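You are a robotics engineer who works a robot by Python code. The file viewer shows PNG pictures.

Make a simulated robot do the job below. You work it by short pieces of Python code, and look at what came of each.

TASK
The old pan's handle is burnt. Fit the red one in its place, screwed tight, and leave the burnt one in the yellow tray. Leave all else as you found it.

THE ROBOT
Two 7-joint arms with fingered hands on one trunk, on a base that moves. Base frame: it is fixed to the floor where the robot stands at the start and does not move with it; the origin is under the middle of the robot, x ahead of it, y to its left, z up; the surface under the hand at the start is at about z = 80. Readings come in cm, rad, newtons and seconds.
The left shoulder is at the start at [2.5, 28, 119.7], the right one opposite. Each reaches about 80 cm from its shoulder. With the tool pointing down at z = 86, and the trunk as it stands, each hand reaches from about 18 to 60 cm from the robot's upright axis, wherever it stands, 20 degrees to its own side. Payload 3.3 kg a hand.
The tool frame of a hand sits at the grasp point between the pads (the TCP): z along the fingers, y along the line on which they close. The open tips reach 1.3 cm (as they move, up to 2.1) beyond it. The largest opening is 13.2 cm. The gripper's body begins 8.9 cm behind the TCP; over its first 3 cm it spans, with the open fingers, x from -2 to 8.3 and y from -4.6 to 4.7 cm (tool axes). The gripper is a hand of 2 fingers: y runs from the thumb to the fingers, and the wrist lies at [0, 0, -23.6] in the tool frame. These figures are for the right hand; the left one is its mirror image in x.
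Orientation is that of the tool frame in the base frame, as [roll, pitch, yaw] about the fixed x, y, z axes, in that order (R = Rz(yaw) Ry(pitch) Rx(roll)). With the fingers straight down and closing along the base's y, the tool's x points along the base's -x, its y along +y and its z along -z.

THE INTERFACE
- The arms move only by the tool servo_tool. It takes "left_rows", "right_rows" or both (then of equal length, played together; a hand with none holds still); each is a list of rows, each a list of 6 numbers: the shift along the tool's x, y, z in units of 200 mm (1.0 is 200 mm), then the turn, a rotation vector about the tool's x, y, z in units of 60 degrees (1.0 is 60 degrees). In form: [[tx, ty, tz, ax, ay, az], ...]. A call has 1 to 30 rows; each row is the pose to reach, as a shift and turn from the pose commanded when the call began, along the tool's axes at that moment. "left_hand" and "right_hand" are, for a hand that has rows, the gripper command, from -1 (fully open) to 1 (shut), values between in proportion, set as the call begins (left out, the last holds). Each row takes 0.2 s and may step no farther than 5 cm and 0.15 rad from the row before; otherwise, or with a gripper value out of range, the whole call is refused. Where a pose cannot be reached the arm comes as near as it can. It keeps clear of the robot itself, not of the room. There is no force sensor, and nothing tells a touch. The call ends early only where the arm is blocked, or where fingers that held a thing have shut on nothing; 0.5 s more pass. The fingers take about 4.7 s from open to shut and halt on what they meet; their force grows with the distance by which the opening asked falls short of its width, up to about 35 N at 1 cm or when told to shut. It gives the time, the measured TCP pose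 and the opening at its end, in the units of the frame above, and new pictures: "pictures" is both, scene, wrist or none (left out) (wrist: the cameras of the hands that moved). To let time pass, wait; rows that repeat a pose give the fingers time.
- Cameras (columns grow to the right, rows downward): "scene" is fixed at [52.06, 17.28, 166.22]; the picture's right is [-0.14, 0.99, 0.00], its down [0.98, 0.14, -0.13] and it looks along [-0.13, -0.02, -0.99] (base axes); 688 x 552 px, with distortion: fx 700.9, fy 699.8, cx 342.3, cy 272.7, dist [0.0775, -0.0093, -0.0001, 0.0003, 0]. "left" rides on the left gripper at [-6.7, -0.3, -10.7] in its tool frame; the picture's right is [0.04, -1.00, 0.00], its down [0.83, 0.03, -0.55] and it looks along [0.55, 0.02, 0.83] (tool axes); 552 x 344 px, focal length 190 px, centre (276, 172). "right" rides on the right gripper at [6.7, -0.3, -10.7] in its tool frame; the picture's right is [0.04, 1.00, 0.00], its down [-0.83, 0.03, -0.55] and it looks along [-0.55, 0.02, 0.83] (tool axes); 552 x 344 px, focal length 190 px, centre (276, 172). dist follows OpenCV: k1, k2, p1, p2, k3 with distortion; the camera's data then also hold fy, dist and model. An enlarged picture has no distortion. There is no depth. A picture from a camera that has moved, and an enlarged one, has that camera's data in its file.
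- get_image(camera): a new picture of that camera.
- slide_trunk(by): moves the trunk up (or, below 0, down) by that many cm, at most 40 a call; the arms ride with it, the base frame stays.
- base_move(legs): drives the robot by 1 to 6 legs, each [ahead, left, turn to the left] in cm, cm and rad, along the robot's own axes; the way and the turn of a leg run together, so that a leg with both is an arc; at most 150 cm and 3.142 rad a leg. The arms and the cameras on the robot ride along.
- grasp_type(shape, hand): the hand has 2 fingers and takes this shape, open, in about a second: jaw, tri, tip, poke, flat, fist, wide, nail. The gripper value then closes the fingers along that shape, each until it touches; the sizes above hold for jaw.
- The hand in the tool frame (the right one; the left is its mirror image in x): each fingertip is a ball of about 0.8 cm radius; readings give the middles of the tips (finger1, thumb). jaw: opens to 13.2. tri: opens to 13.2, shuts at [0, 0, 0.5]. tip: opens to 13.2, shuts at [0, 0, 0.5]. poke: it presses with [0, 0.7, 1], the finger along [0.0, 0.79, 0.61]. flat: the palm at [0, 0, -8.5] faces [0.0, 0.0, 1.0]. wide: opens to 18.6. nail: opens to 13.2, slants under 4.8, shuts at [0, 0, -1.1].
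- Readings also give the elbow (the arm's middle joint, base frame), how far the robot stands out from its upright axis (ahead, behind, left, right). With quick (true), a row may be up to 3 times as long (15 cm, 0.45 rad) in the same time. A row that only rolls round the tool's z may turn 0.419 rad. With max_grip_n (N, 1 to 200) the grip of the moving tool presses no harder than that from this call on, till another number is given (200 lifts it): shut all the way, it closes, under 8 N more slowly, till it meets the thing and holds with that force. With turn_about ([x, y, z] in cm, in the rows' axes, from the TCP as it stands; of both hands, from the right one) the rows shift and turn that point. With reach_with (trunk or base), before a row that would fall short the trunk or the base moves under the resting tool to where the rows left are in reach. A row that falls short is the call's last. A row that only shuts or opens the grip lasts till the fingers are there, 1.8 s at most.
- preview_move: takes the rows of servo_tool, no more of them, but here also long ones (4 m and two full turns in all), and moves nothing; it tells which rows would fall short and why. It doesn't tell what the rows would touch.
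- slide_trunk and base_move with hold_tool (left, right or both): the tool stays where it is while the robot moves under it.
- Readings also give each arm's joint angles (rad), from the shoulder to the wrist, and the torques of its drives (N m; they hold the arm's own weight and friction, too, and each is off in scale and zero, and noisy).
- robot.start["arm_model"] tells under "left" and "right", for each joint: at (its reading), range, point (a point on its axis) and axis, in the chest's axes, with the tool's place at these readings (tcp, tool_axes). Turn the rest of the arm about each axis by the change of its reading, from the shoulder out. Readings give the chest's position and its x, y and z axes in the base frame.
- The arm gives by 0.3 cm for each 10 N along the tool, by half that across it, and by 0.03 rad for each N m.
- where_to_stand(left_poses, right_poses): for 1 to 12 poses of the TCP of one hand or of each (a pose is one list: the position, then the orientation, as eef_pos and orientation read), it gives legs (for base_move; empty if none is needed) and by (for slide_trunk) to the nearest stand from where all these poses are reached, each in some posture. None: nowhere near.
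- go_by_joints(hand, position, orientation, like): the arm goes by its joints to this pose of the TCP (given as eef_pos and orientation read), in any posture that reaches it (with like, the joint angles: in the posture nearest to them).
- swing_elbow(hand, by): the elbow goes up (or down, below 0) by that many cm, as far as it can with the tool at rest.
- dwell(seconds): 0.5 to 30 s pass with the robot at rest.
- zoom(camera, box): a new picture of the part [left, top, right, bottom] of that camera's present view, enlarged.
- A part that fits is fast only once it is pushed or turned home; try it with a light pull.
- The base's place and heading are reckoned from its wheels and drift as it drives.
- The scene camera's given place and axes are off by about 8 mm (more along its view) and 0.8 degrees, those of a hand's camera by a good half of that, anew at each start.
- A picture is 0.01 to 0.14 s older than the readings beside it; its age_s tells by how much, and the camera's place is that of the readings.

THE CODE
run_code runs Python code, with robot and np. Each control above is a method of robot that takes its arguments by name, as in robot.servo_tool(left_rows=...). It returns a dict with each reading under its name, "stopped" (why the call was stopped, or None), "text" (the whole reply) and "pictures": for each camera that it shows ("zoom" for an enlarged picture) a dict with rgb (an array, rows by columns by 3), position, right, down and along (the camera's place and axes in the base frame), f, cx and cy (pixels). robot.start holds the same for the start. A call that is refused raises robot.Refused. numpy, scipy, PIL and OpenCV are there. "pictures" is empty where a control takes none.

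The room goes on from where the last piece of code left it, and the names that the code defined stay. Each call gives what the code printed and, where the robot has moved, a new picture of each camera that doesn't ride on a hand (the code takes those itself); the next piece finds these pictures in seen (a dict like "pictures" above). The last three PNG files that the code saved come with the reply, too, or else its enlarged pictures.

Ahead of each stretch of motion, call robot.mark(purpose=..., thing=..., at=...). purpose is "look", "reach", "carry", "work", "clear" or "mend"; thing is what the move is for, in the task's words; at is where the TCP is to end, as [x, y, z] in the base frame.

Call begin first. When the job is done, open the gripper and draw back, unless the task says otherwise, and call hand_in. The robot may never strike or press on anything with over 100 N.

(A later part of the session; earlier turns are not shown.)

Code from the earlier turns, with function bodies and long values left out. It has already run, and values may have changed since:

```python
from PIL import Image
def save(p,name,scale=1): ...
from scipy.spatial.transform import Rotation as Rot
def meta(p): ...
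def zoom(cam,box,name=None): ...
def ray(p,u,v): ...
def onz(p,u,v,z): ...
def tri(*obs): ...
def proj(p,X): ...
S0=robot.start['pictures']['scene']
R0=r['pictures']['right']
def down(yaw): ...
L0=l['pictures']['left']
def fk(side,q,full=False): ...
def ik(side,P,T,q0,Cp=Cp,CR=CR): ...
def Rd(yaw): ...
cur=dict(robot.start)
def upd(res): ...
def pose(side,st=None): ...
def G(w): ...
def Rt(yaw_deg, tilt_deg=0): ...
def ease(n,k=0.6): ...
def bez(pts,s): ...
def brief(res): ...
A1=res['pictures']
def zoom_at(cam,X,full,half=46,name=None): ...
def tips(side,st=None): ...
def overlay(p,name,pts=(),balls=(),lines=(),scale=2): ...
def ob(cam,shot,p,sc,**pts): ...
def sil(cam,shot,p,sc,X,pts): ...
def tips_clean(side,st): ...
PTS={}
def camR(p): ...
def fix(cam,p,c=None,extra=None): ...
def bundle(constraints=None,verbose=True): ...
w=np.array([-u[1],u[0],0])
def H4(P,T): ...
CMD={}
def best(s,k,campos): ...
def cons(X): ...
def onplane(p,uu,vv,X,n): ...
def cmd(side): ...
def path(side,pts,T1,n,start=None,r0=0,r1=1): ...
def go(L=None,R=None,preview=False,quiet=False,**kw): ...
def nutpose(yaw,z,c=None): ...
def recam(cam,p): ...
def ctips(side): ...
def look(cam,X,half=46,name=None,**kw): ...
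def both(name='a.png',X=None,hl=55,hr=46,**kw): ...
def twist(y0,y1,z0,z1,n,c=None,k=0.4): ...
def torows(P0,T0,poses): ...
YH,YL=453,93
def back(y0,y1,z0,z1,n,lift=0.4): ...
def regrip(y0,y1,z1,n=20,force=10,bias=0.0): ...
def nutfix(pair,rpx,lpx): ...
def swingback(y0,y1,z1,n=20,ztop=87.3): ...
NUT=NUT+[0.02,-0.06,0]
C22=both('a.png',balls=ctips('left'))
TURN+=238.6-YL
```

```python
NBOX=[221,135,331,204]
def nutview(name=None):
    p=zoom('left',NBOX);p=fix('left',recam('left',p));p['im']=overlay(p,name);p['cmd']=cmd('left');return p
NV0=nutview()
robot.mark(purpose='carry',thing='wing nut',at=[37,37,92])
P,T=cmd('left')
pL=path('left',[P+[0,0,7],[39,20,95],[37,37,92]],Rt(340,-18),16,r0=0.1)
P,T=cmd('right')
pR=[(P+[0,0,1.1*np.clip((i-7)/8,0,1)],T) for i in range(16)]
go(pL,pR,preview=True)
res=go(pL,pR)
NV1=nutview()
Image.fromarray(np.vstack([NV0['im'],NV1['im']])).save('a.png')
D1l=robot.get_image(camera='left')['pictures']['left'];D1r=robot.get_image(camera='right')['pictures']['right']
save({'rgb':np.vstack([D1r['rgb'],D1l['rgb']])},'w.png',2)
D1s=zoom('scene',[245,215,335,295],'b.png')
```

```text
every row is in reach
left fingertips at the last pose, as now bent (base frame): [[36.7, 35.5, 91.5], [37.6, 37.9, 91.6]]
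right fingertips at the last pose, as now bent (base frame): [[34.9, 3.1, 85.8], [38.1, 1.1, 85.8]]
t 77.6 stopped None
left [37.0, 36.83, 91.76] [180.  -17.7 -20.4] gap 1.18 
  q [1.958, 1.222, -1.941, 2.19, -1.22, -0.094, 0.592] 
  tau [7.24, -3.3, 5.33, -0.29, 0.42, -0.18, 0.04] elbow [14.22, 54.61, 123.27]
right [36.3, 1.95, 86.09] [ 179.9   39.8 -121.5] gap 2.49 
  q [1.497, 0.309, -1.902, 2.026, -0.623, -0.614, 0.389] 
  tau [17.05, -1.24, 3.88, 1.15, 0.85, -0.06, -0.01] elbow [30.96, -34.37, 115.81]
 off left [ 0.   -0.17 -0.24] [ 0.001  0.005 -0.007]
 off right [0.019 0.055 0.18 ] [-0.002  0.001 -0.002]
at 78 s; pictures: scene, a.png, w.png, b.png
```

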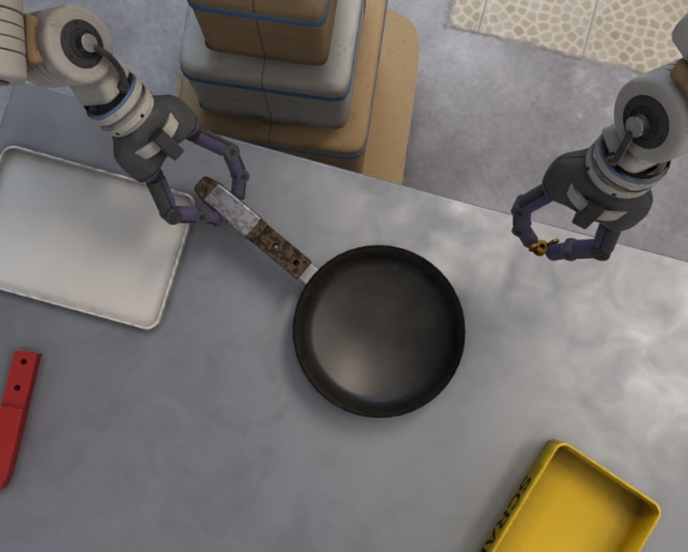

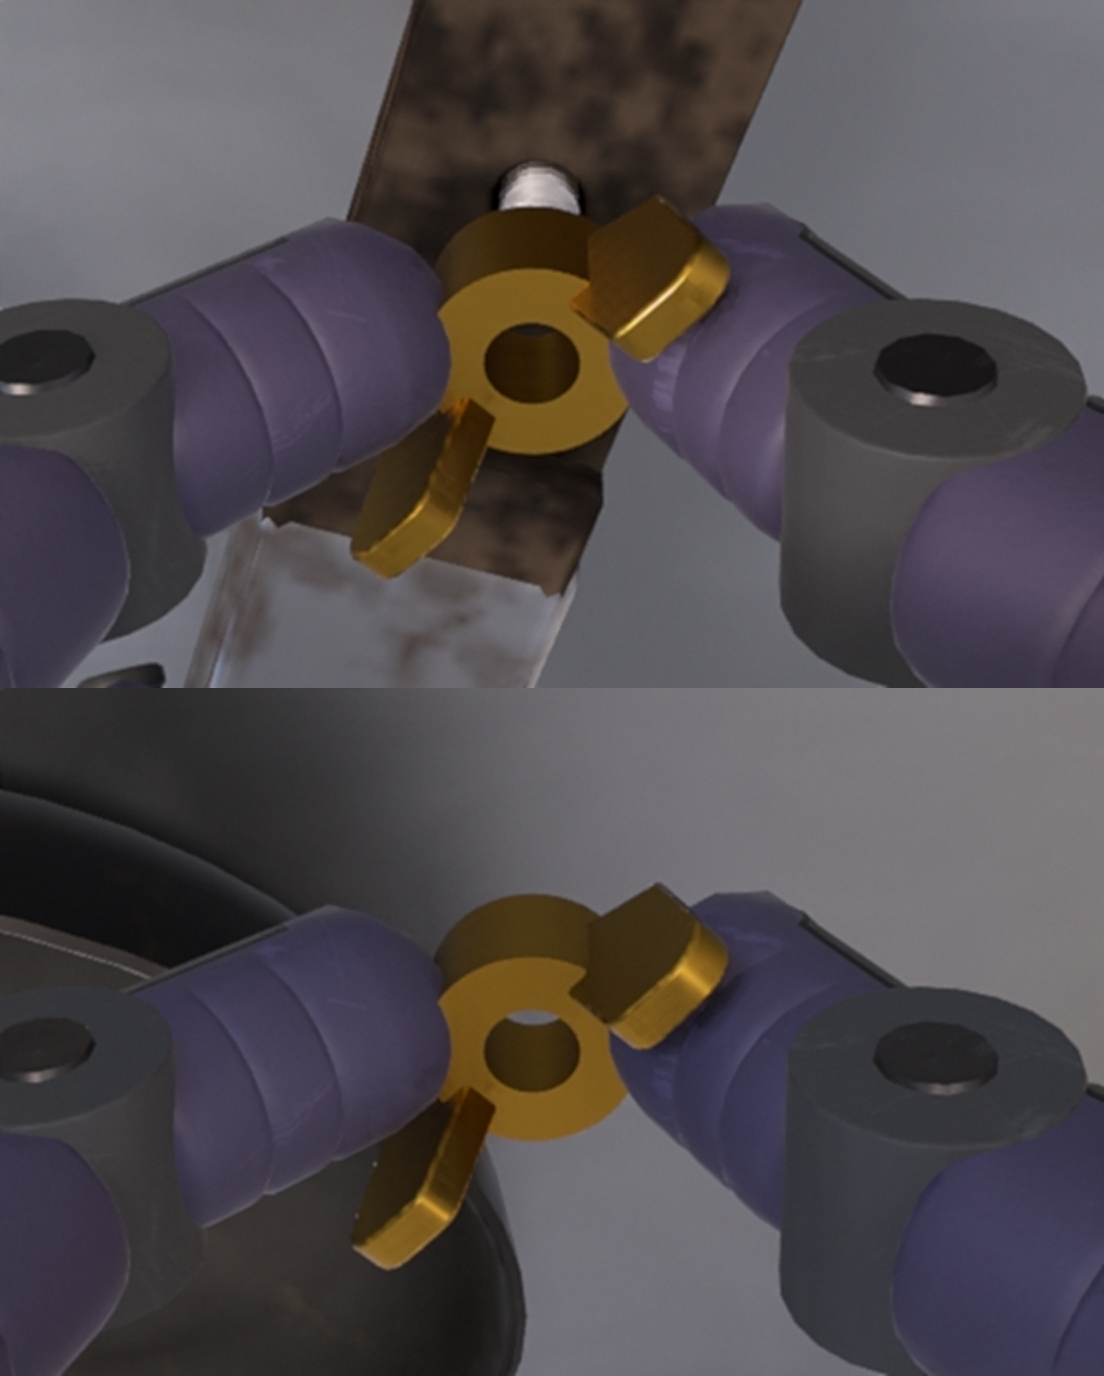

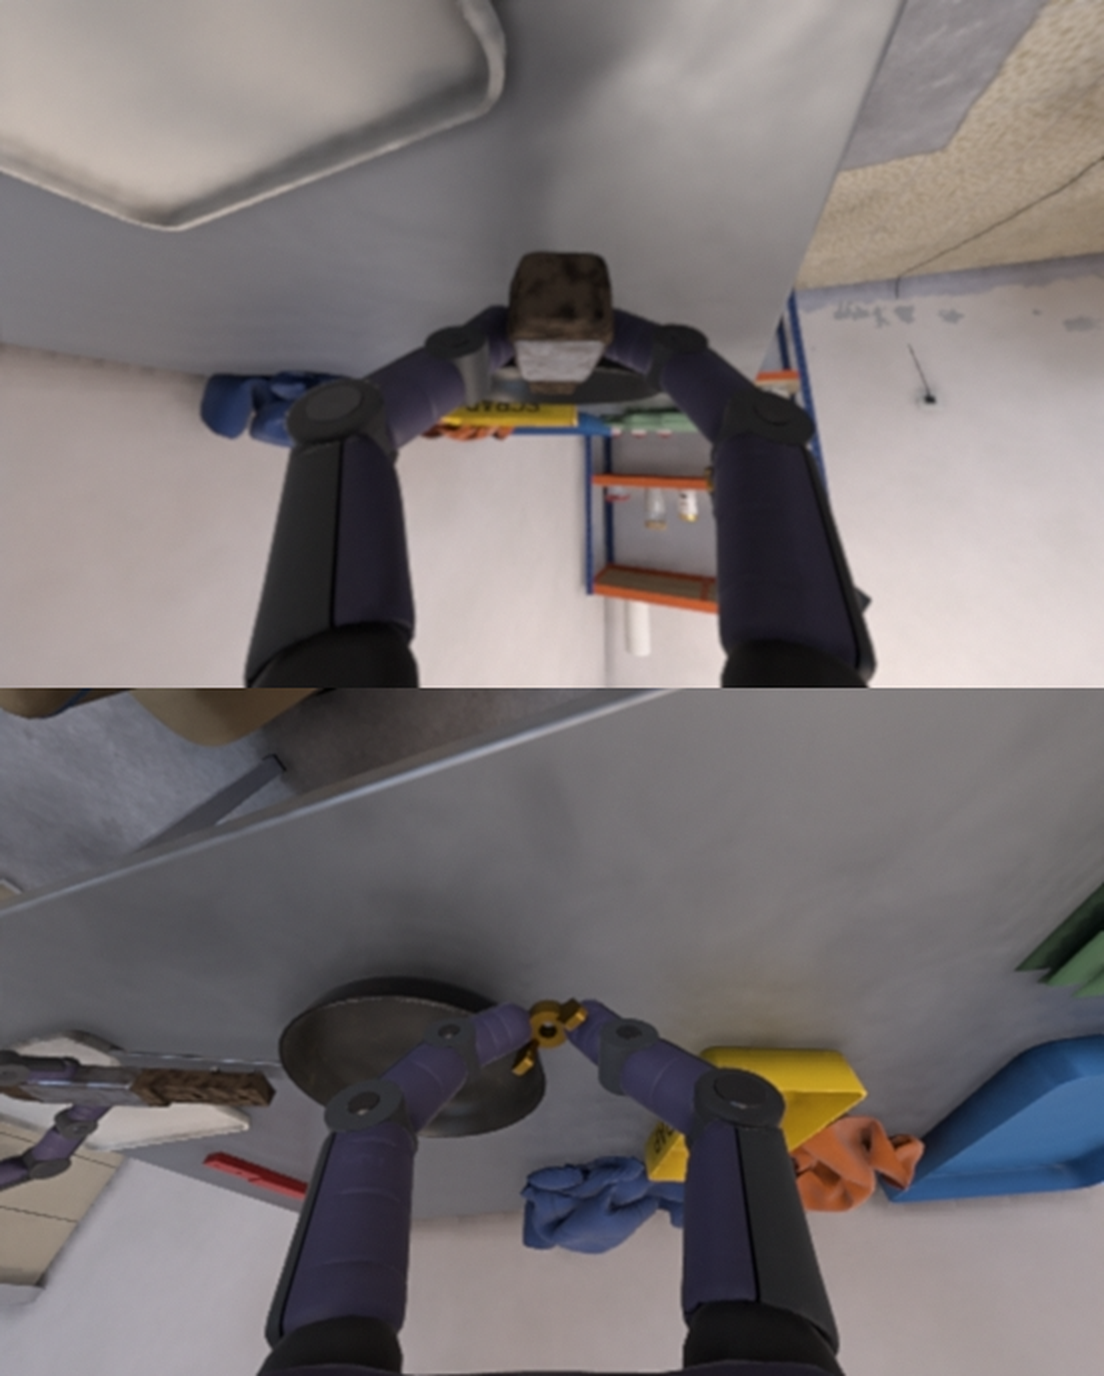

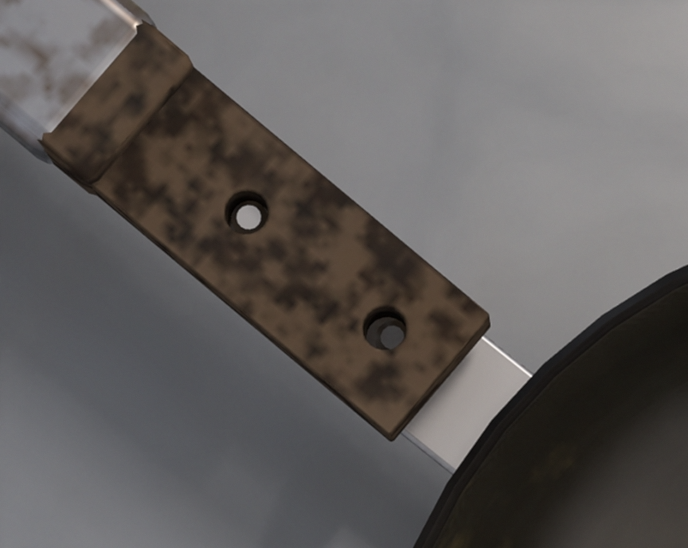

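```python
D1a=fix('left',zoom('left',[0,0,240,150]));overlay(D1a,'a.png')
D1b=fix('left',zoom('left',[300,160,470,270]));overlay(D1b,'b.png')
D1c=fix('left',zoom('left',[40,160,160,235]));overlay(D1c,'c.png')
Dl=fix('left',D1l)
print('leg foot',onz(Dl,274/2,(760-688)/2,0))
print('base corner',onz(Dl,215/2,(745-688)/2,10),onz(Dl,215/2,(745-688)/2,20))
print('edge',onz(Dl,0,(912-688)/2,80),onz(Dl,330,0,80))
print('paper',onz(fix('left',L0),167,84,0),onz(fix('right',R0),475,45,0),onz(fix('right',A1['right']),385,50,0))
print('rug',onz(fix('scene',S0),449,26,0),onz(fix('scene',S0),688,82,0))
print('green',onz(Dl,510,(968-688)/2,80),'blue',onz(Dl,520,(1040-688)/2,80))
```

```text
leg foot [ 30.149 -26.202   0.   ]
base corner [ 23.806 -27.809  10.   ] [ 24.24  -20.182  20.   ]
edge [27.375  5.522 80.   ] [32.286 43.567 80.   ]
paper [20.7   87.799  0.   ] [25.326 86.677  0.   ] [19.818 87.994 -0.   ]
rug [-32.748  32.255   0.   ] [-26.64   90.802  -0.   ]
green [56.616 64.15  80.   ] blue [67.945 69.955 80.   ]
at 78 s; pictures: a.png, b.png, c.png
```

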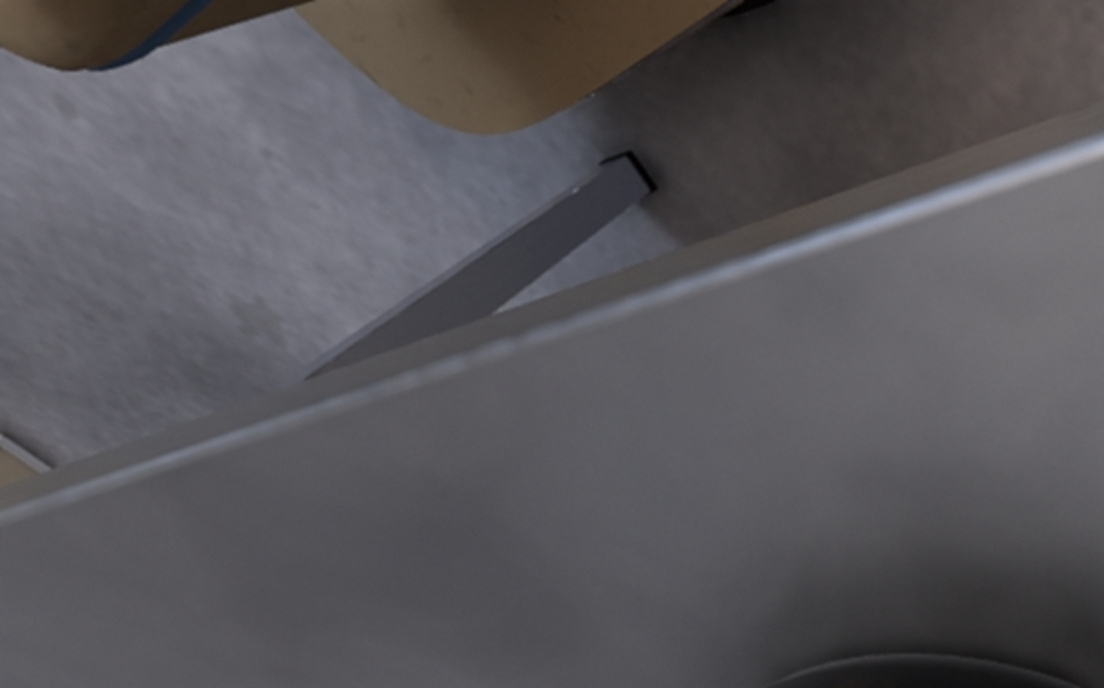

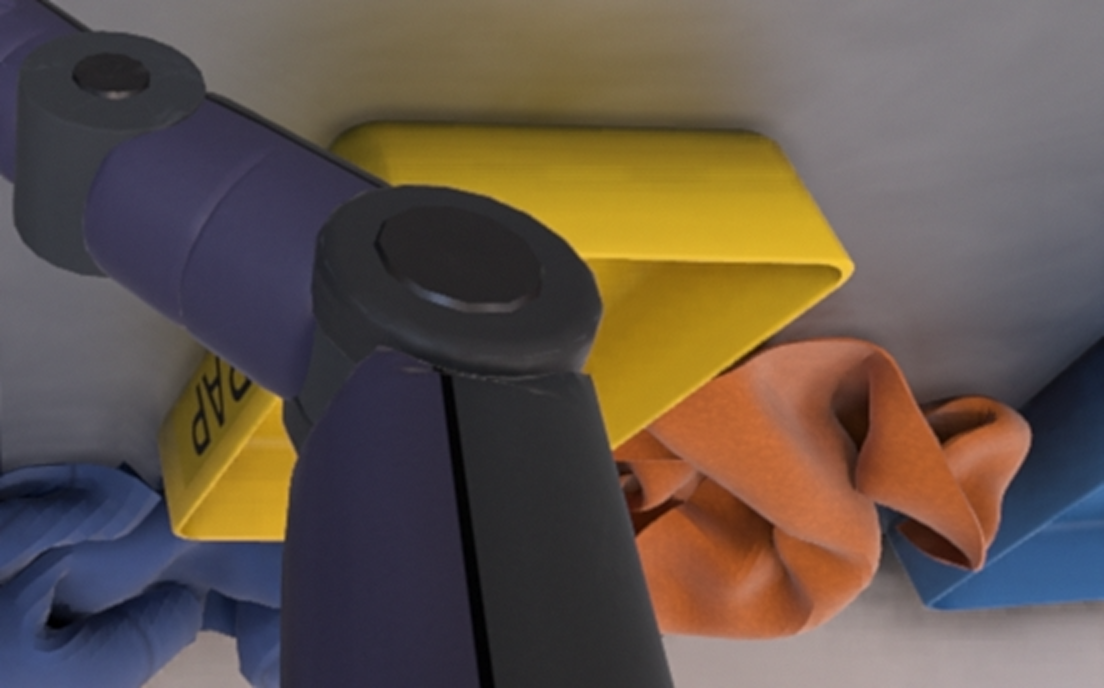

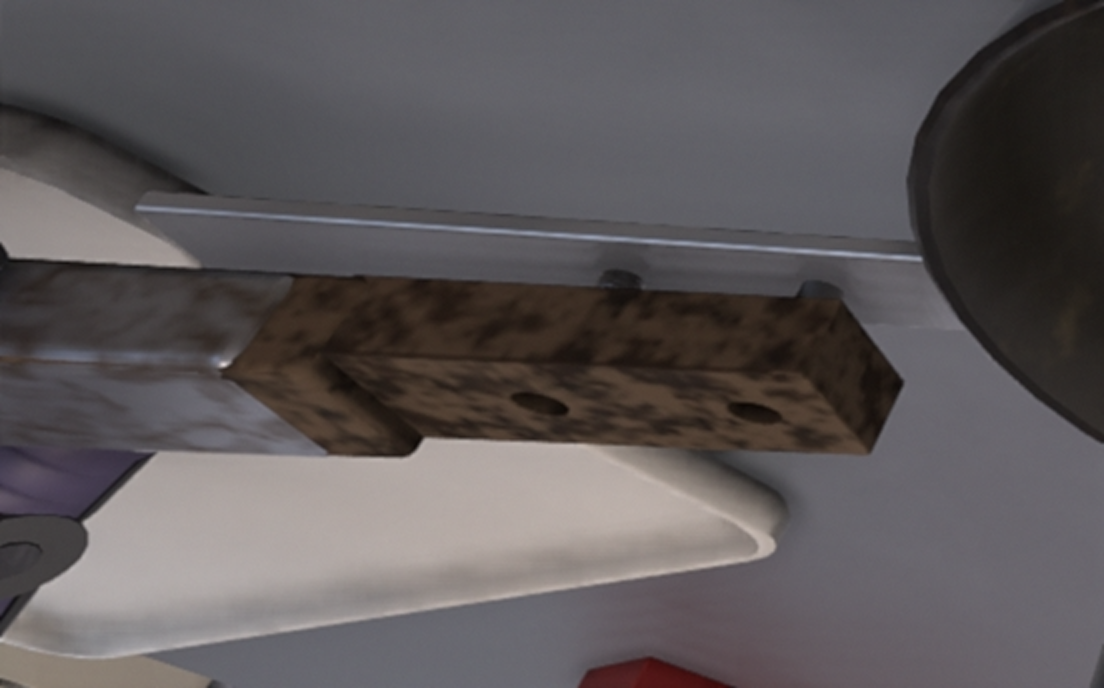

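```python
Sf=fix('scene',S0)
print('leg',[onz(D1a,a/2,b/2,0) for a,b in [(632,152),(657,189),(602,160)]])
for z in (10,15,20): print('base',z,[onz(D1a,a/2,b/2,z)[:2] for a,b in [(297,8),(400,100),(480,134),(590,97),(730,2)]], [onz(Sf,*q,z)[:2] for q in [(417,45),(403,183),(392,12)]],[onz(fix('right',R0),a/2,b/2,z)[:2] for a,b in [(728,5),(715,55),(675,75)]])
cB=tri((D1b,852/2,266/2),(Sf,660,510));print('rim near-left',cB)
zt=cB[0][2]
print('rim near-right',onz(Sf,554,441,zt),'far-right',onz(D1b,176/2,538/2,zt))
print('bottom',onz(D1b,360/2,124/2,80),onz(D1b,765/2,133/2,80),onz(D1b,158/2,440/2,80))
print('wall',onz(fix('right',R0),205,309,80),onz(fix('right',R0),320,316,80))
print('table right edge',onz(fix('right',R0),38,0,80),onz(fix('right',R0),115,200,80))
print('bracket end',onplane(D1c,138/2,208/2,NUT-1.05*w,w)-NUT)
```

```text
leg [array([ 29.526, -24.926,   0.   ]), array([ 32.614, -25.407,   0.   ]), array([ 28.882, -28.159,   0.   ])]
base 10 [array([ 12.837, -33.838]), array([ 19.489, -32.764]), array([ 23.53, -29.06]), array([ 25.333, -18.118]), array([25.361, -2.619])] [array([-22.054,  24.702]), array([10.536, 26.098]), array([-29.009,  17.879])] [array([13.707, 28.341]), array([21.193, 27.898]), array([24.637, 20.645])]
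base 15 [array([ 13.663, -29.689]), array([ 19.946, -28.674]), array([ 23.762, -25.177]), array([ 25.465, -14.843]), array([25.491, -0.206])] [array([-19.666,  24.465]), array([11.873, 25.816]), array([-26.396,  17.862])] [array([14.449, 26.618]), array([21.539, 26.198]), array([24.801, 19.329])]
base 20 [array([ 14.49, -25.54]), array([ 20.403, -24.585]), array([ 23.994, -21.293]), array([ 25.596, -11.568]), array([25.622,  2.206])] [array([-17.277,  24.228]), array([13.21 , 25.534]), array([-23.783,  17.845])] [array([15.19 , 24.895]), array([21.884, 24.499]), array([24.964, 18.014])]
rim near-left (array([62.684, 54.291, 84.528]), [0.21, 0.21])
rim near-right [57.213 42.544 84.528] far-right [77.419 33.576 84.528]
bottom [57.96  43.328 80.   ] [62.914 53.996 80.   ] [78.64  33.312 80.   ]
wall [ 94.236 -23.684  80.   ] [98.369 11.622 80.   ]
table right edge [ 24.793 -27.346  80.   ] [ 50.748 -31.34   80.   ]
bracket end [-4.337 -5.089 -1.986]
at 78 s; pictures: none, as the robot has not moved
```

```python
def chest_at(x,y,h,dz=0):
    Rz=Rot.from_euler('z',np.radians(h)).as_matrix()
    return np.array([x,y,0])+Rz@np.array([0.7,0,119.62+dz]),Rz@np.array([[0.9996,0,-0.029],[0,1,0],[0.029,0,0.9996]]).T
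def iks(side,P,T,stand,q0=None):
    c=chest_at(*stand);q0=np.array(cur[side+'_joint angles']) if q0 is None else q0
    return ik(side,P,T,q0,*c)
YC=np.array([70.25,43.9,81.6]);dY=np.array([np.cos(np.radians(-23.8)),np.sin(np.radians(-23.8)),0])
PY=YC-4.35*dY;TY=Rt(180-23.8,40)
for s in [(14,38,15),(13,30,25),(14,34,25),(17,43,0),(14,30,30),(13,26,35),(14,22,40)]:
    print('Y',s,*iks('right',PY,TY,s),iks('right',PY+[0,0,9],TY,s)[1].round(2))
dR=PTS['r2']-PTS['r1'];dR[2]=0;dR/=np.linalg.norm(dR);azR=np.degrees(np.arctan2(dR[1],dR[0]));print(azR)
for tilt in (0,15,22,30):
    for s in [(10,4,10),(14,5,20),(14,3,30),(14,3,40),(14,3,30,12)]:
        P=PTS['r2']+8*dR;P[2]=81.5
        q,e=iks('right',P,Rt(azR,tilt),s,np.array([1.8,0,-1.9,1.3,-1.3,0.3,-1.5]))
        print('R',tilt,s,q,e.round(2))
```

```text
Y (14, 38, 15) [ 0.951 -0.275 -1.108  0.803 -0.288 -1.572  0.35 ] 7.256245606331182e-05 0.0
Y (13, 30, 25) [ 1.047 -0.401 -1.055  0.431 -0.085 -1.455  0.251] 0.4934290909044477 0.0
Y (14, 34, 25) [ 0.926 -0.184 -1.031  0.883 -0.309 -1.676  0.431] 1.1792620173989838e-05 0.0
Y (17, 43, 0) [ 0.944 -0.396 -1.22   0.788 -0.383 -1.491  0.364] 0.00037377873475713747 0.0
Y (14, 30, 30) [ 0.973 -0.229 -1.013  0.735 -0.274 -1.643  0.447] 7.72415749809273e-05 2.4
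Y (13, 26, 35) [ 1.074 -0.317 -0.988  0.424 -0.197 -1.51   0.41 ] 5.279024344619507e-05 3.13
Y (14, 22, 40) [ 1.124 -0.401 -0.947  0.205 -0.002 -1.433  0.281] 0.449048041760774 0.0
-1.6728375910717637
R 0 (10, 4, 10) [ 1.532  0.098 -2.566  0.402 -0.945  0.843 -2.31 ] 0.12
R 0 (14, 5, 20) [ 1.709  0.749 -2.165  1.33  -1.085  0.198 -2.158] 0.0
R 0 (14, 3, 30) [ 1.721  1.055 -2.104  1.588 -1.146  0.053 -2.061] 0.0
R 0 (14, 3, 40) [ 1.746  1.41  -2.08   1.785 -1.213 -0.053 -2.054] 0.0
R 0 (14, 3, 30, 12) [ 1.345  0.9   -2.087  1.283 -0.844  0.034 -2.15 ] 0.0
R 15 (10, 4, 10) [ 1.561  0.128 -2.566  0.469 -1.026  0.945 -2.362] 5.5
R 15 (14, 5, 20) [ 1.586  0.388 -2.465  0.627 -1.192  0.86  -2.471] 0.0
R 15 (14, 3, 30) [ 1.671  0.821 -2.211  1.109 -1.239  0.494 -2.31 ] 0.0
R 15 (14, 3, 40) [ 1.749  1.2   -2.206  1.391 -1.259  0.345 -2.246] 0.0
R 15 (14, 3, 30, 12) [ 1.287  0.596 -2.26   0.65  -0.974  0.644 -2.353] 0.0
R 22 (10, 4, 10) [ 1.571  0.14  -2.566  0.503 -1.06   0.986 -2.38 ] 8.06
R 22 (14, 5, 20) [ 1.557  0.342 -2.566  0.553 -1.213  1.017 -2.514] 2.16
R 22 (14, 3, 30) [ 1.608  0.617 -2.44   0.769 -1.254  0.86  -2.471] 0.0
R 22 (14, 3, 40) [ 1.708  1.055 -2.311  1.153 -1.274  0.582 -2.371] 0.0
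R 22 (14, 3, 30, 12) [ 1.212  0.449 -2.566  0.374 -0.84   1.062 -2.267] 0.88
R 30 (10, 4, 10) [ 1.58   0.153 -2.566  0.542 -1.096  1.031 -2.395] 11.01
R 30 (14, 5, 20) [ 1.561  0.354 -2.566  0.593 -1.253  1.053 -2.538] 5.17
R 30 (14, 3, 30) [ 1.539  0.526 -2.566  0.609 -1.317  1.079 -2.591] 2.24
R 30 (14, 3, 40) [ 1.577  0.81  -2.55   0.767 -1.301  1.011 -2.583] 0.0
R 30 (14, 3, 30, 12) [ 1.223  0.464 -2.566  0.412 -0.882  1.109 -2.301] 3.8
at 78 s; pictures: none, as the robot has not moved
```

```python
def B4(x,y,h): return H4([x,y,0],Rot.from_euler('z',h).as_matrix())
def base(): return B4(*cur['robot x, y, heading'])
SY=(12,30,np.radians(40))
def carry_to(stand,P,T):  # pose now that becomes (P,T) after driving to the stand
    M=base()@np.linalg.inv(B4(*stand))@H4(P,T);return M[:3,3],M[:3,:3]
P1,T1=carry_to(SY,PY+[0,0,11],TY);print(P1,Rot.from_matrix(T1).as_euler('xyz',degrees=True))
P,T=cmd('right')
pR=[(P+[0,0,z],T) for z in (0.4,1.0,1.8)]
n=18;P0=P+[0,0,1.8]
for i,s in enumerate(ease(n,0.35)):
    pR.append((bez([P0,P0+[0,0,7],P1+[-6,6,1],P1],s),Rt(238.6+(116.2-238.6)*s,40)))
go(None,pR+[(P1-[0,0,z],T1) for z in (4,8,11)],preview=True)
q=np.array(cur['right_joint angles'])
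for P_,T_ in pR[::3]+[pR[-1],(P1-[0,0,11],T1)]:
    q,e=iks('right',P_,T_,(0.38,0,0),q);c=chest_at(0.38,0,0);print(P_,q,e.round(2),c[1]@fk('right',q,True)[2][3]+c[0])
```

```text
[ 52.016 -22.921  92.6  ] [180.   40.  116.2]
right hand would fall short: row 23, 24 (row 23: the arm would meet the robot's body; short by 1.0 cm and 0.0 rad; another posture of the arm reaches the last pose; with reach_with the robot looks for a place from which the rows are in reach)
right fingertips at the last pose, as now bent (base frame): [[53.7, -22.4, 81.5], [50.2, -24.1, 81.5]]
[36.281  1.895 86.31 ] [ 1.5    0.3   -1.899  2.01  -0.628 -0.598  0.391] 0.0 [ 31.047 -34.249 115.961]
[36.325  1.81  88.497] [ 1.564  0.259 -1.865  2.067 -0.758 -0.652  0.616] 0.0 [ 31.457 -33.036 117.851]
[37.229  0.099 90.86 ] [ 1.668  0.08  -1.825  2.121 -1.175 -0.753  1.34 ] 0.0 [ 31.879 -27.809 120.997]
[39.603 -4.242 92.568] [ 1.798 -0.072 -1.871  2.093 -1.466 -0.63   1.991] 0.0 [ 31.088 -23.413 124.603]
[ 43.178 -10.425  93.291] [ 1.921 -0.119 -2.003  1.962 -1.466 -0.417  2.297] 0.0 [ 30.152 -22.205 127.63 ]
[ 47.099 -16.62   93.237] [ 1.924 -0.117 -2.107  1.686 -1.466 -0.233  2.373] 0.0 [ 30.241 -22.404 127.471]
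[ 50.429 -21.151  92.85 ] [ 1.87  -0.176 -2.229  1.277 -1.466 -0.04   2.329] 0.0 [ 30.354 -20.906 125.597]
[ 52.016 -22.921  92.6  ] [ 1.805 -0.27  -2.358  0.943 -1.466  0.124  2.25 ] 0.0 [ 30.006 -18.503 123.366]
[ 52.016 -22.921  81.6  ] [ 1.457 -0.379 -2.56   0.568 -1.322  0.113  2.196] 0.0 [ 28.547 -15.966 113.616]
at 78 s; pictures: scene
```

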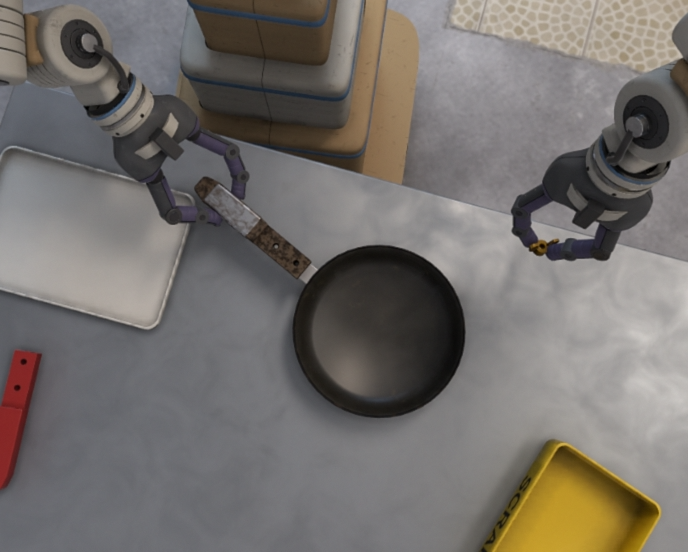

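```python
def planY(stand,az):
    d=np.array([np.cos(np.radians(az)),np.sin(np.radians(az)),0])
    PY=YC-4.2*dY;TY=Rt(180+az,40)
    P1,T1=carry_to((stand[0],stand[1],np.radians(stand[2])),PY+[0,0,10],TY)
    P,T=cmd('right')
    pR=[(P+[0,0,z],T) for z in (0.4,1.0,1.8)]
    y1=180+az-stand[2];n=int(np.ceil(abs(238.6-y1)/7.1));P0=P+[0,0,1.8]
    for s in ease(n,0.35): pR.append((bez([P0,P0+[0,0,6],P1+0.3*(P0-P1)*[1,1,0],P1],s),Rt(238.6+(y1-238.6)*s,40)))
    return pR,[(P1-[0,0,z],T1) for z in (4,7,10.3)],PY,TY
for stand,az in [((12,38,30),-15),((14,42,20),-15),((14,36,30),-15),((15,46,10),-15),((13,34,40),-15),((16,50,0),-15)]:
    a,b,_,_=planY(stand,az);print(stand,az,b[-1][0])
    print('  ',robot.preview_move(right_rows=torows(*cmd('right'),a+b))['text'].split('\n')[0][:130])
    q=np.array(cur['right_joint angles'])
    for P_,T_ in a[::3]+[a[-1],b[-1]]: q,e=iks('right',P_,T_,(0.38,0,0),q)
    print('  ',q,e.round(2))
```

```text
(12, 38, 30) -15 [ 51.295 -20.656  81.3  ]
   every row is in reach
   [ 1.564 -0.169 -2.285  1.124 -1.3   -0.323  2.193] 0.0
(14, 42, 20) -15 [ 50.856 -14.576  81.3  ]
   every row is in reach
   [ 1.547 -0.252 -2.238  1.122 -1.291 -0.39   2.103] 0.0
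(14, 36, 30) -15 [ 50.563 -17.924  81.3  ]
   every row is in reach
   [ 1.566 -0.271 -2.334  1.07  -1.301 -0.247  2.238] 0.0
(15, 46, 10) -15 [50.936 -9.356 81.3  ]
   every row is in reach
   [ 1.507 -0.291 -2.151  1.083 -1.262 -0.492  1.921] 0.0
(13, 34, 40) -15 [ 48.745 -25.477  81.3  ]
   every row is in reach
   [ 1.616 -0.12  -2.377  1.255 -1.315 -0.224  2.421] 0.0
(16, 50, 0) -15 [50.787 -4.435 81.3  ]
   every row is in reach
   [ 1.454 -0.307 -2.041  1.05  -1.211 -0.607  1.692] 0.0
at 78 s; pictures: scene
```

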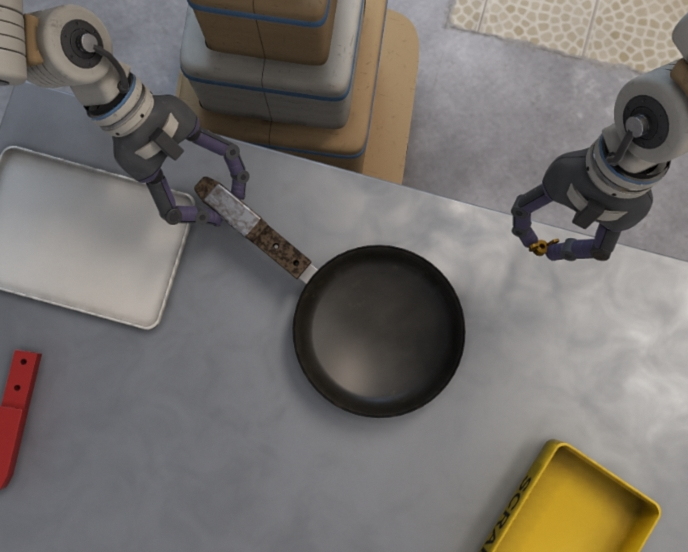

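```python
SY=(12,36,35)
a,b,PY,TY=planY(SY,-19)
t=robot.preview_move(right_rows=torows(*cmd('right'),a+b))['text'];print(t)
assert t.startswith('every')
robot.mark(purpose='carry',thing='burnt handle',at=list(map(float,PY)))
res=go(None,a)
E1s=fix('scene',zoom('scene',[225,200,335,295]));overlay(E1s,'a.png')
E1r=robot.get_image(camera='right')['pictures']['right'];save(E1r,'w.png',2)
```

```text
every row is in reach
right fingertips at the last pose, as now bent (base frame): [[52.0, -22.6, 81.2], [48.9, -24.8, 81.2]]
t 81.7 stopped None
left [37.0, 36.85, 91.79] [180.  -17.7 -20.4] gap 1.18 
  q [1.958, 1.223, -1.941, 2.192, -1.222, -0.094, 0.593] 
  tau [7.86, -2.71, 5.25, -0.24, 0.43, -0.15, 0.03] elbow [14.22, 54.61, 123.27]
right [50.39, -23.39, 91.76] [179.6  39.8 125.2] gap 2.49 
  q [1.918, -0.136, -2.337, 1.401, -1.36, -0.01, 2.417] 
  tau [20.93, 0.49, 0.92, -1.76, -0.73, -0.37, 0.03] elbow [30.06, -22.3, 127.1]
 off left [ 0.   -0.15 -0.21] [ 0.001  0.005 -0.007]
 off right [-0.061 -0.013  0.16 ] [ 0.006 -0.003 -0.008]
at 82 s; pictures: scene, a.png, w.png
```

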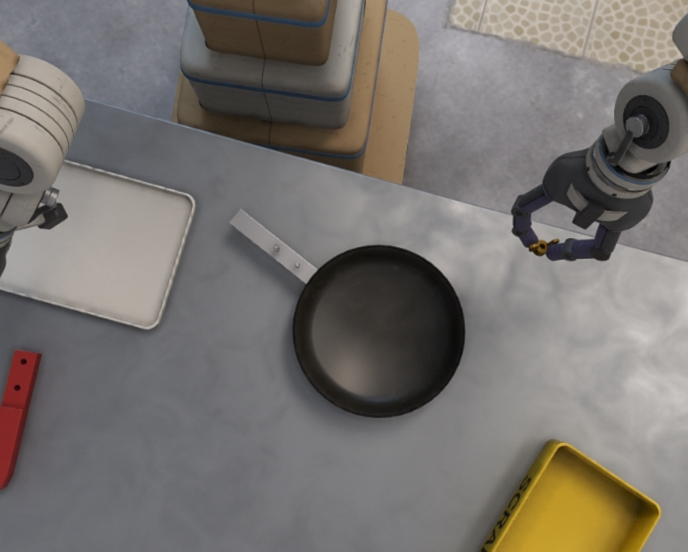

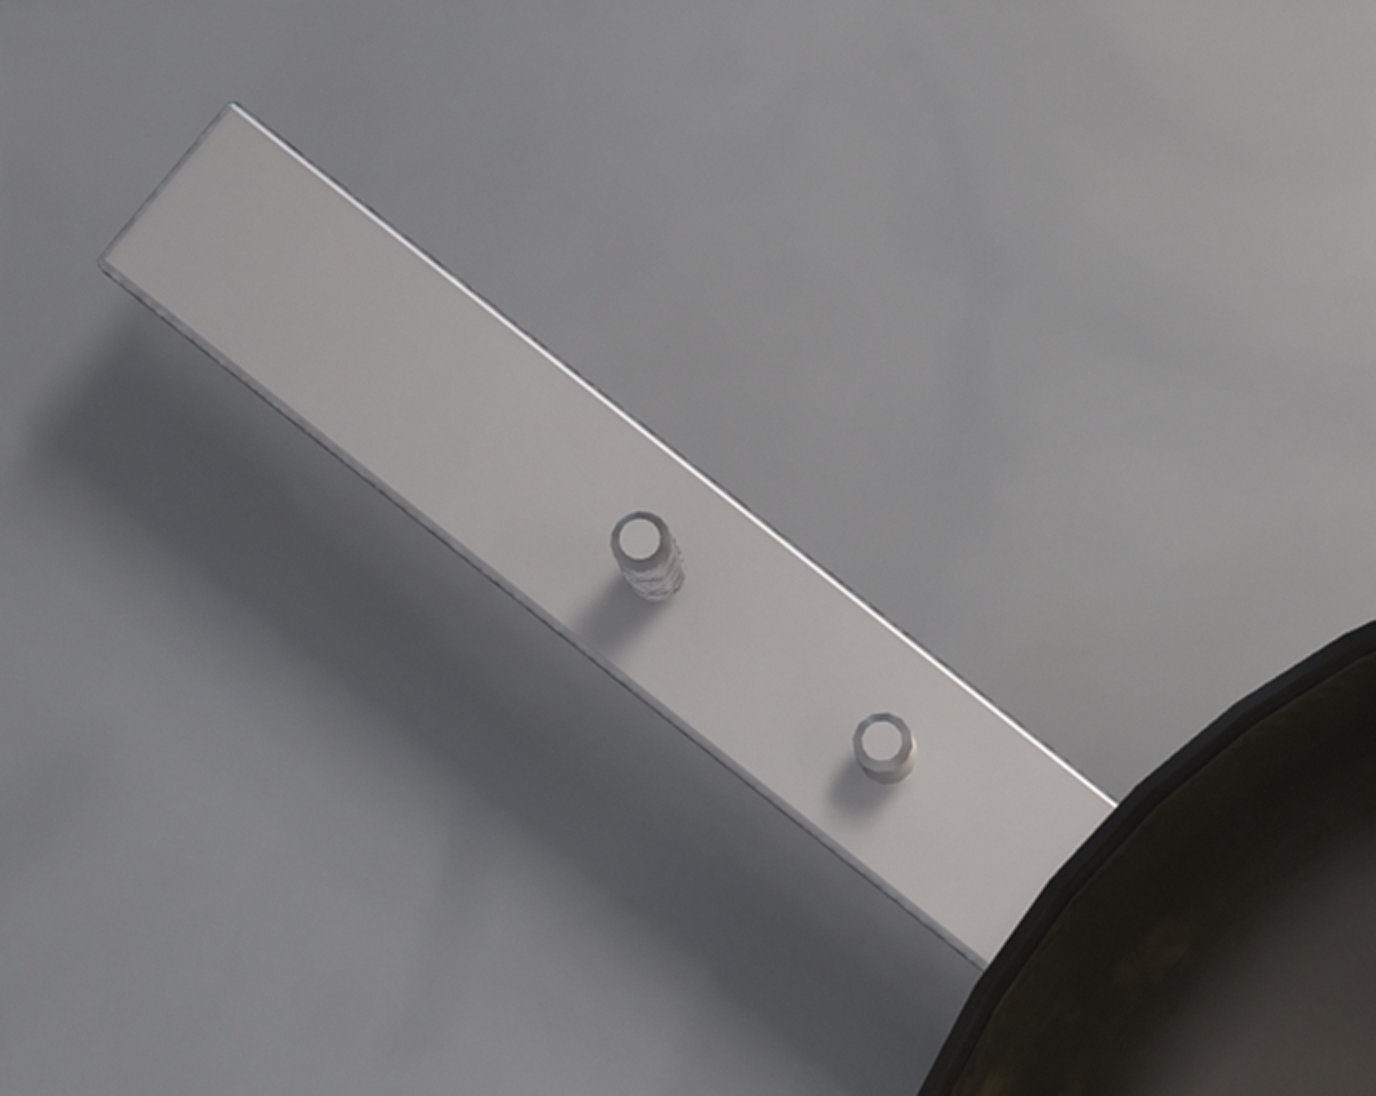

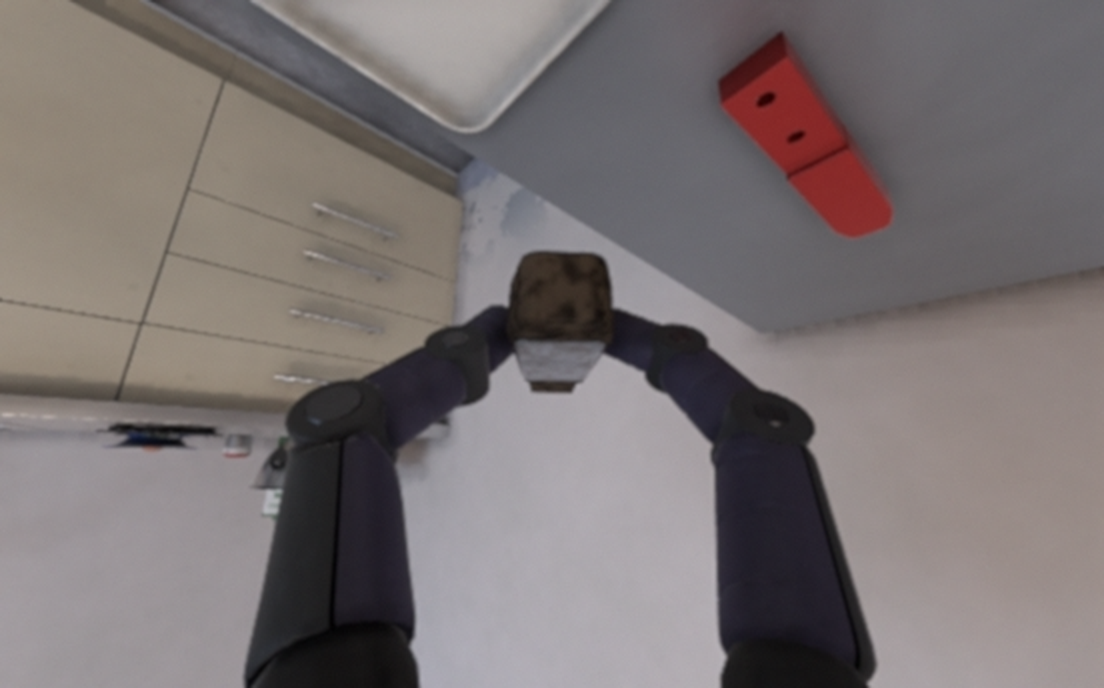

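```python
E1z=zoom('right',[330,10,480,125]);E1z['st']=dict(cur);overlay(fix('right',E1z),'a.png',pts=[PTS[k] for k in ['r1','r2','rA','rB','rC']])
STUD=onz(E1s,640/2,539/2,85.74);PIN=onz(E1s,882/2,741/2,84.77);d=PIN-STUD;print(STUD,PIN,np.hypot(*d[:2]),np.degrees(np.arctan2(d[1],d[0])))
a_,b_=onz(E1s,233/2,104/2,83.7),onz(E1s,1117/2,806/2,83.7);d=b_-a_;print(a_,b_,np.degrees(np.arctan2(d[1],d[0])))
def leg(frm,to):
    M=np.linalg.inv(B4(*frm))@B4(*to);th=to[2]-frm[2];D=M[:2,3]
    k=1 if abs(th)<1e-6 else (th/2)/np.sin(th/2);c,s=np.cos(-th/2),np.sin(-th/2)
    v=k*np.array([[c,-s],[s,c]])@D;return [float(v[0]),float(v[1]),float(th)]
def drive(*stands):
    B0=base();frm=cur['robot x, y, heading'];legs=[]
    for s in stands:
        to=(s[0],s[1],np.radians(s[2]));legs.append(leg(frm,to));frm=to
    print(legs)
    res=upd(robot.base_move(legs=legs));brief(res);print(cur['robot x, y, heading'])
    for s in CMD:
        CMD[s]=base()@np.linalg.inv(B0)@CMD[s];P,T=pose(s);print(' off',s,P-cmd(s)[0],Rot.from_matrix(T@cmd(s)[1].T).as_rotvec())
    return res
res=drive(SY)
NV2=nutview('b.png')
E2r=robot.get_image(camera='right')['pictures']['right']
RIM=[np.array([*c,84.5]) for c in [(57.0,42.4),(62.6,54.6),(83.2,45.5),(77.7,33.3),(57.0,42.4)]]
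overlay(fix('right',E2r),'w.png',lines=[RIM]);
```

```text
[40.364  8.498 85.74 ] [41.88  11.112 84.77 ] 3.021991414566496 59.88671550224207
[36.238  3.429 83.7  ] [42.046 13.488 83.7  ] 59.99754439593962
[[22.261130119877887, 31.353440480723172, 0.6108652381980153]]
t 84.5 stopped None
left [20.59, 87.62, 91.93] [179.7 -17.9  15.9] gap 1.18 
  q [1.958, 1.23, -1.939, 2.194, -1.218, -0.093, 0.597] 
  tau [7.75, -2.75, 5.26, 0.01, 0.37, -0.24, 0.06] elbow [-8.34, 89.05, 122.98]
right [66.57, 46.6, 91.84] [180.   40.3 161.3] gap 2.49 
  q [1.915, -0.143, -2.34, 1.395, -1.363, -0.01, 2.412] 
  tau [21.19, 2.04, 0.92, -1.54, -0.71, -0.38, 0.03] elbow [49.32, 35.93, 126.58]
[12.09, 35.68, 0.621]
 off left [ 0.263  0.516 -0.07 ] [-0.006  0.001  0.003]
 off right [0.173 0.774 0.24 ] [-0.001 -0.005 -0.005]
at 84 s; pictures: scene, a.png, b.png, w.png
```

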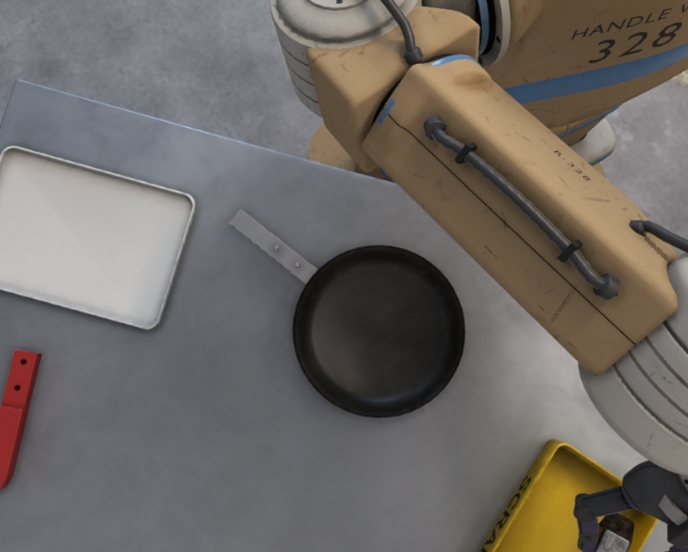

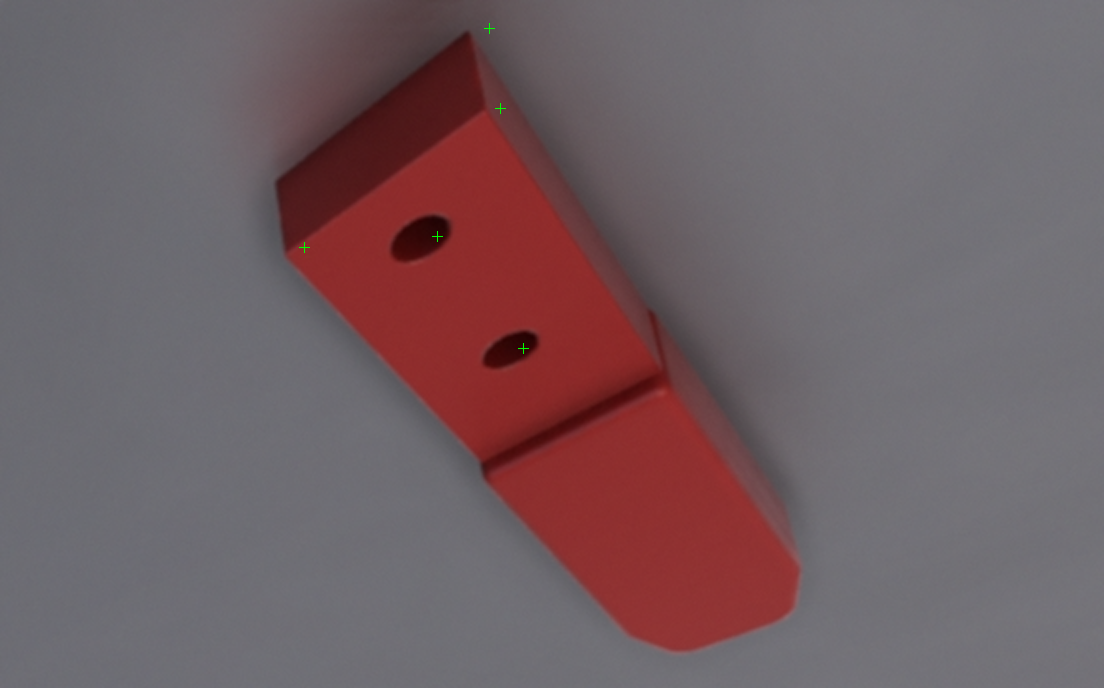

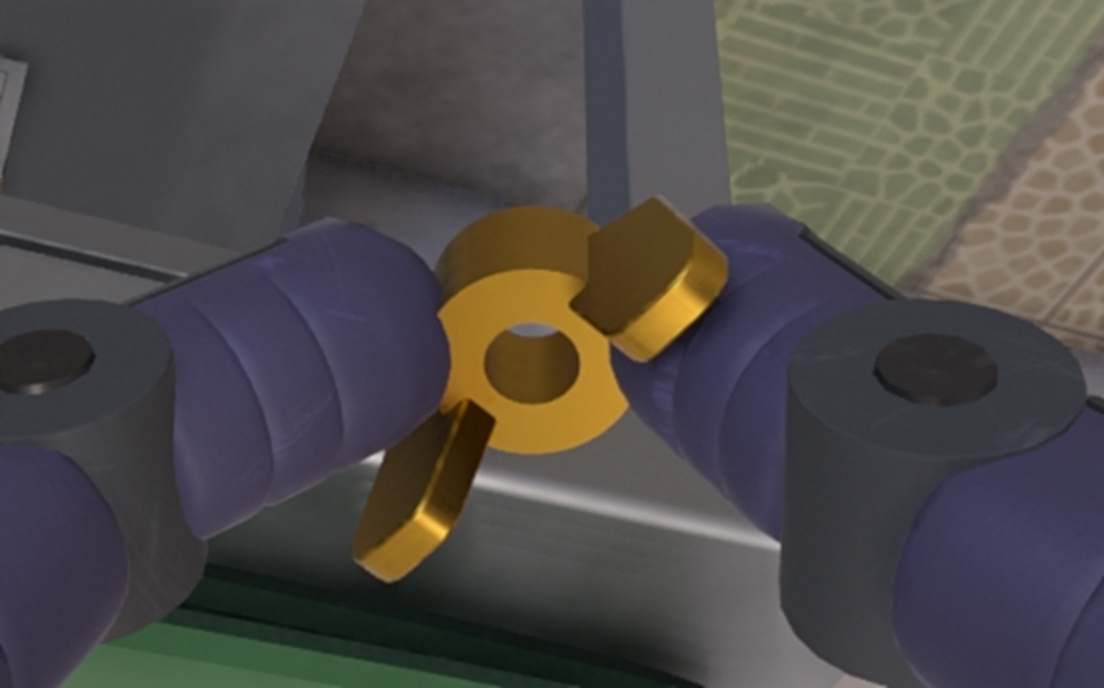

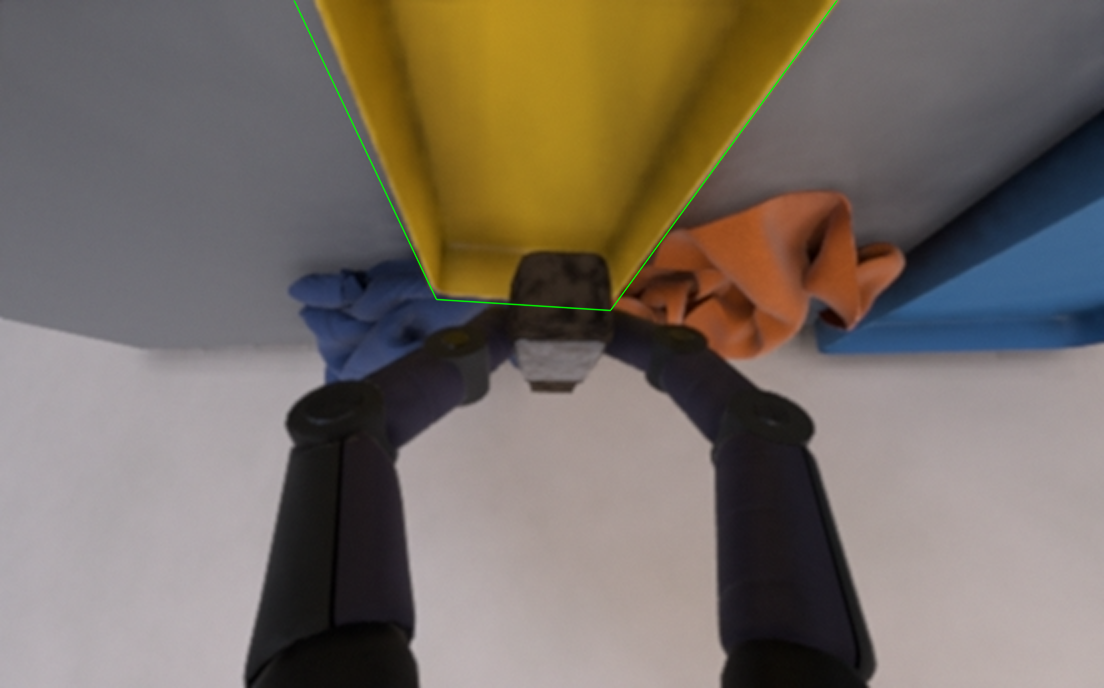

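```python
def sync():
    for s in CMD: CMD[s]=H4(*pose(s))
sync()
PY=np.array([66.6,45.8,81.45]);TY=Rt(180-21,40)
robot.mark(purpose='carry',thing='burnt handle',at=list(map(float,PY)))
pR=path('right',[PY+[0,0,5],PY+[0,0,1],PY],TY,9,r1=0.7)
t=robot.preview_move(right_rows=torows(*cmd('right'),pR))['text'];print(t);assert t.startswith('every')
res=go(None,pR)
E3r=robot.get_image(camera='right')['pictures']['right'];overlay(fix('right',E3r),'w.png',lines=[RIM]);
zoom('scene',[480,392,688,552],'a.png');
```

```text
every row is in reach
right fingertips at the last pose, as now bent (base frame): [[67.5, 47.2, 81.1], [66.1, 43.7, 81.1]]
t 86.7 stopped None
left [20.63, 87.46, 91.94] [179.7 -17.9  15.8] gap 1.12 
  q [1.957, 1.227, -1.939, 2.19, -1.216, -0.094, 0.597] 
  tau [7.07, -3.69, 5.17, -0.62, 0.45, -0.08, 0.07] elbow [-8.18, 89.01, 123.15]
right [66.62, 45.54, 81.76] [-179.7   40.2  159.1] gap 2.5 
  q [1.593, -0.168, -2.356, 1.117, -1.34, -0.182, 2.363] 
  tau [15.81, -0.28, 0.96, -0.56, 0.71, 0.57, 0.0] elbow [49.45, 36.86, 117.4]
 off left [ 0.04 -0.16  0.01] [ 0.    -0.    -0.002]
 off right [ 0.02 -0.26  0.31] [-0.005 -0.002 -0.003]
at 87 s; pictures: scene, w.png, a.png
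```

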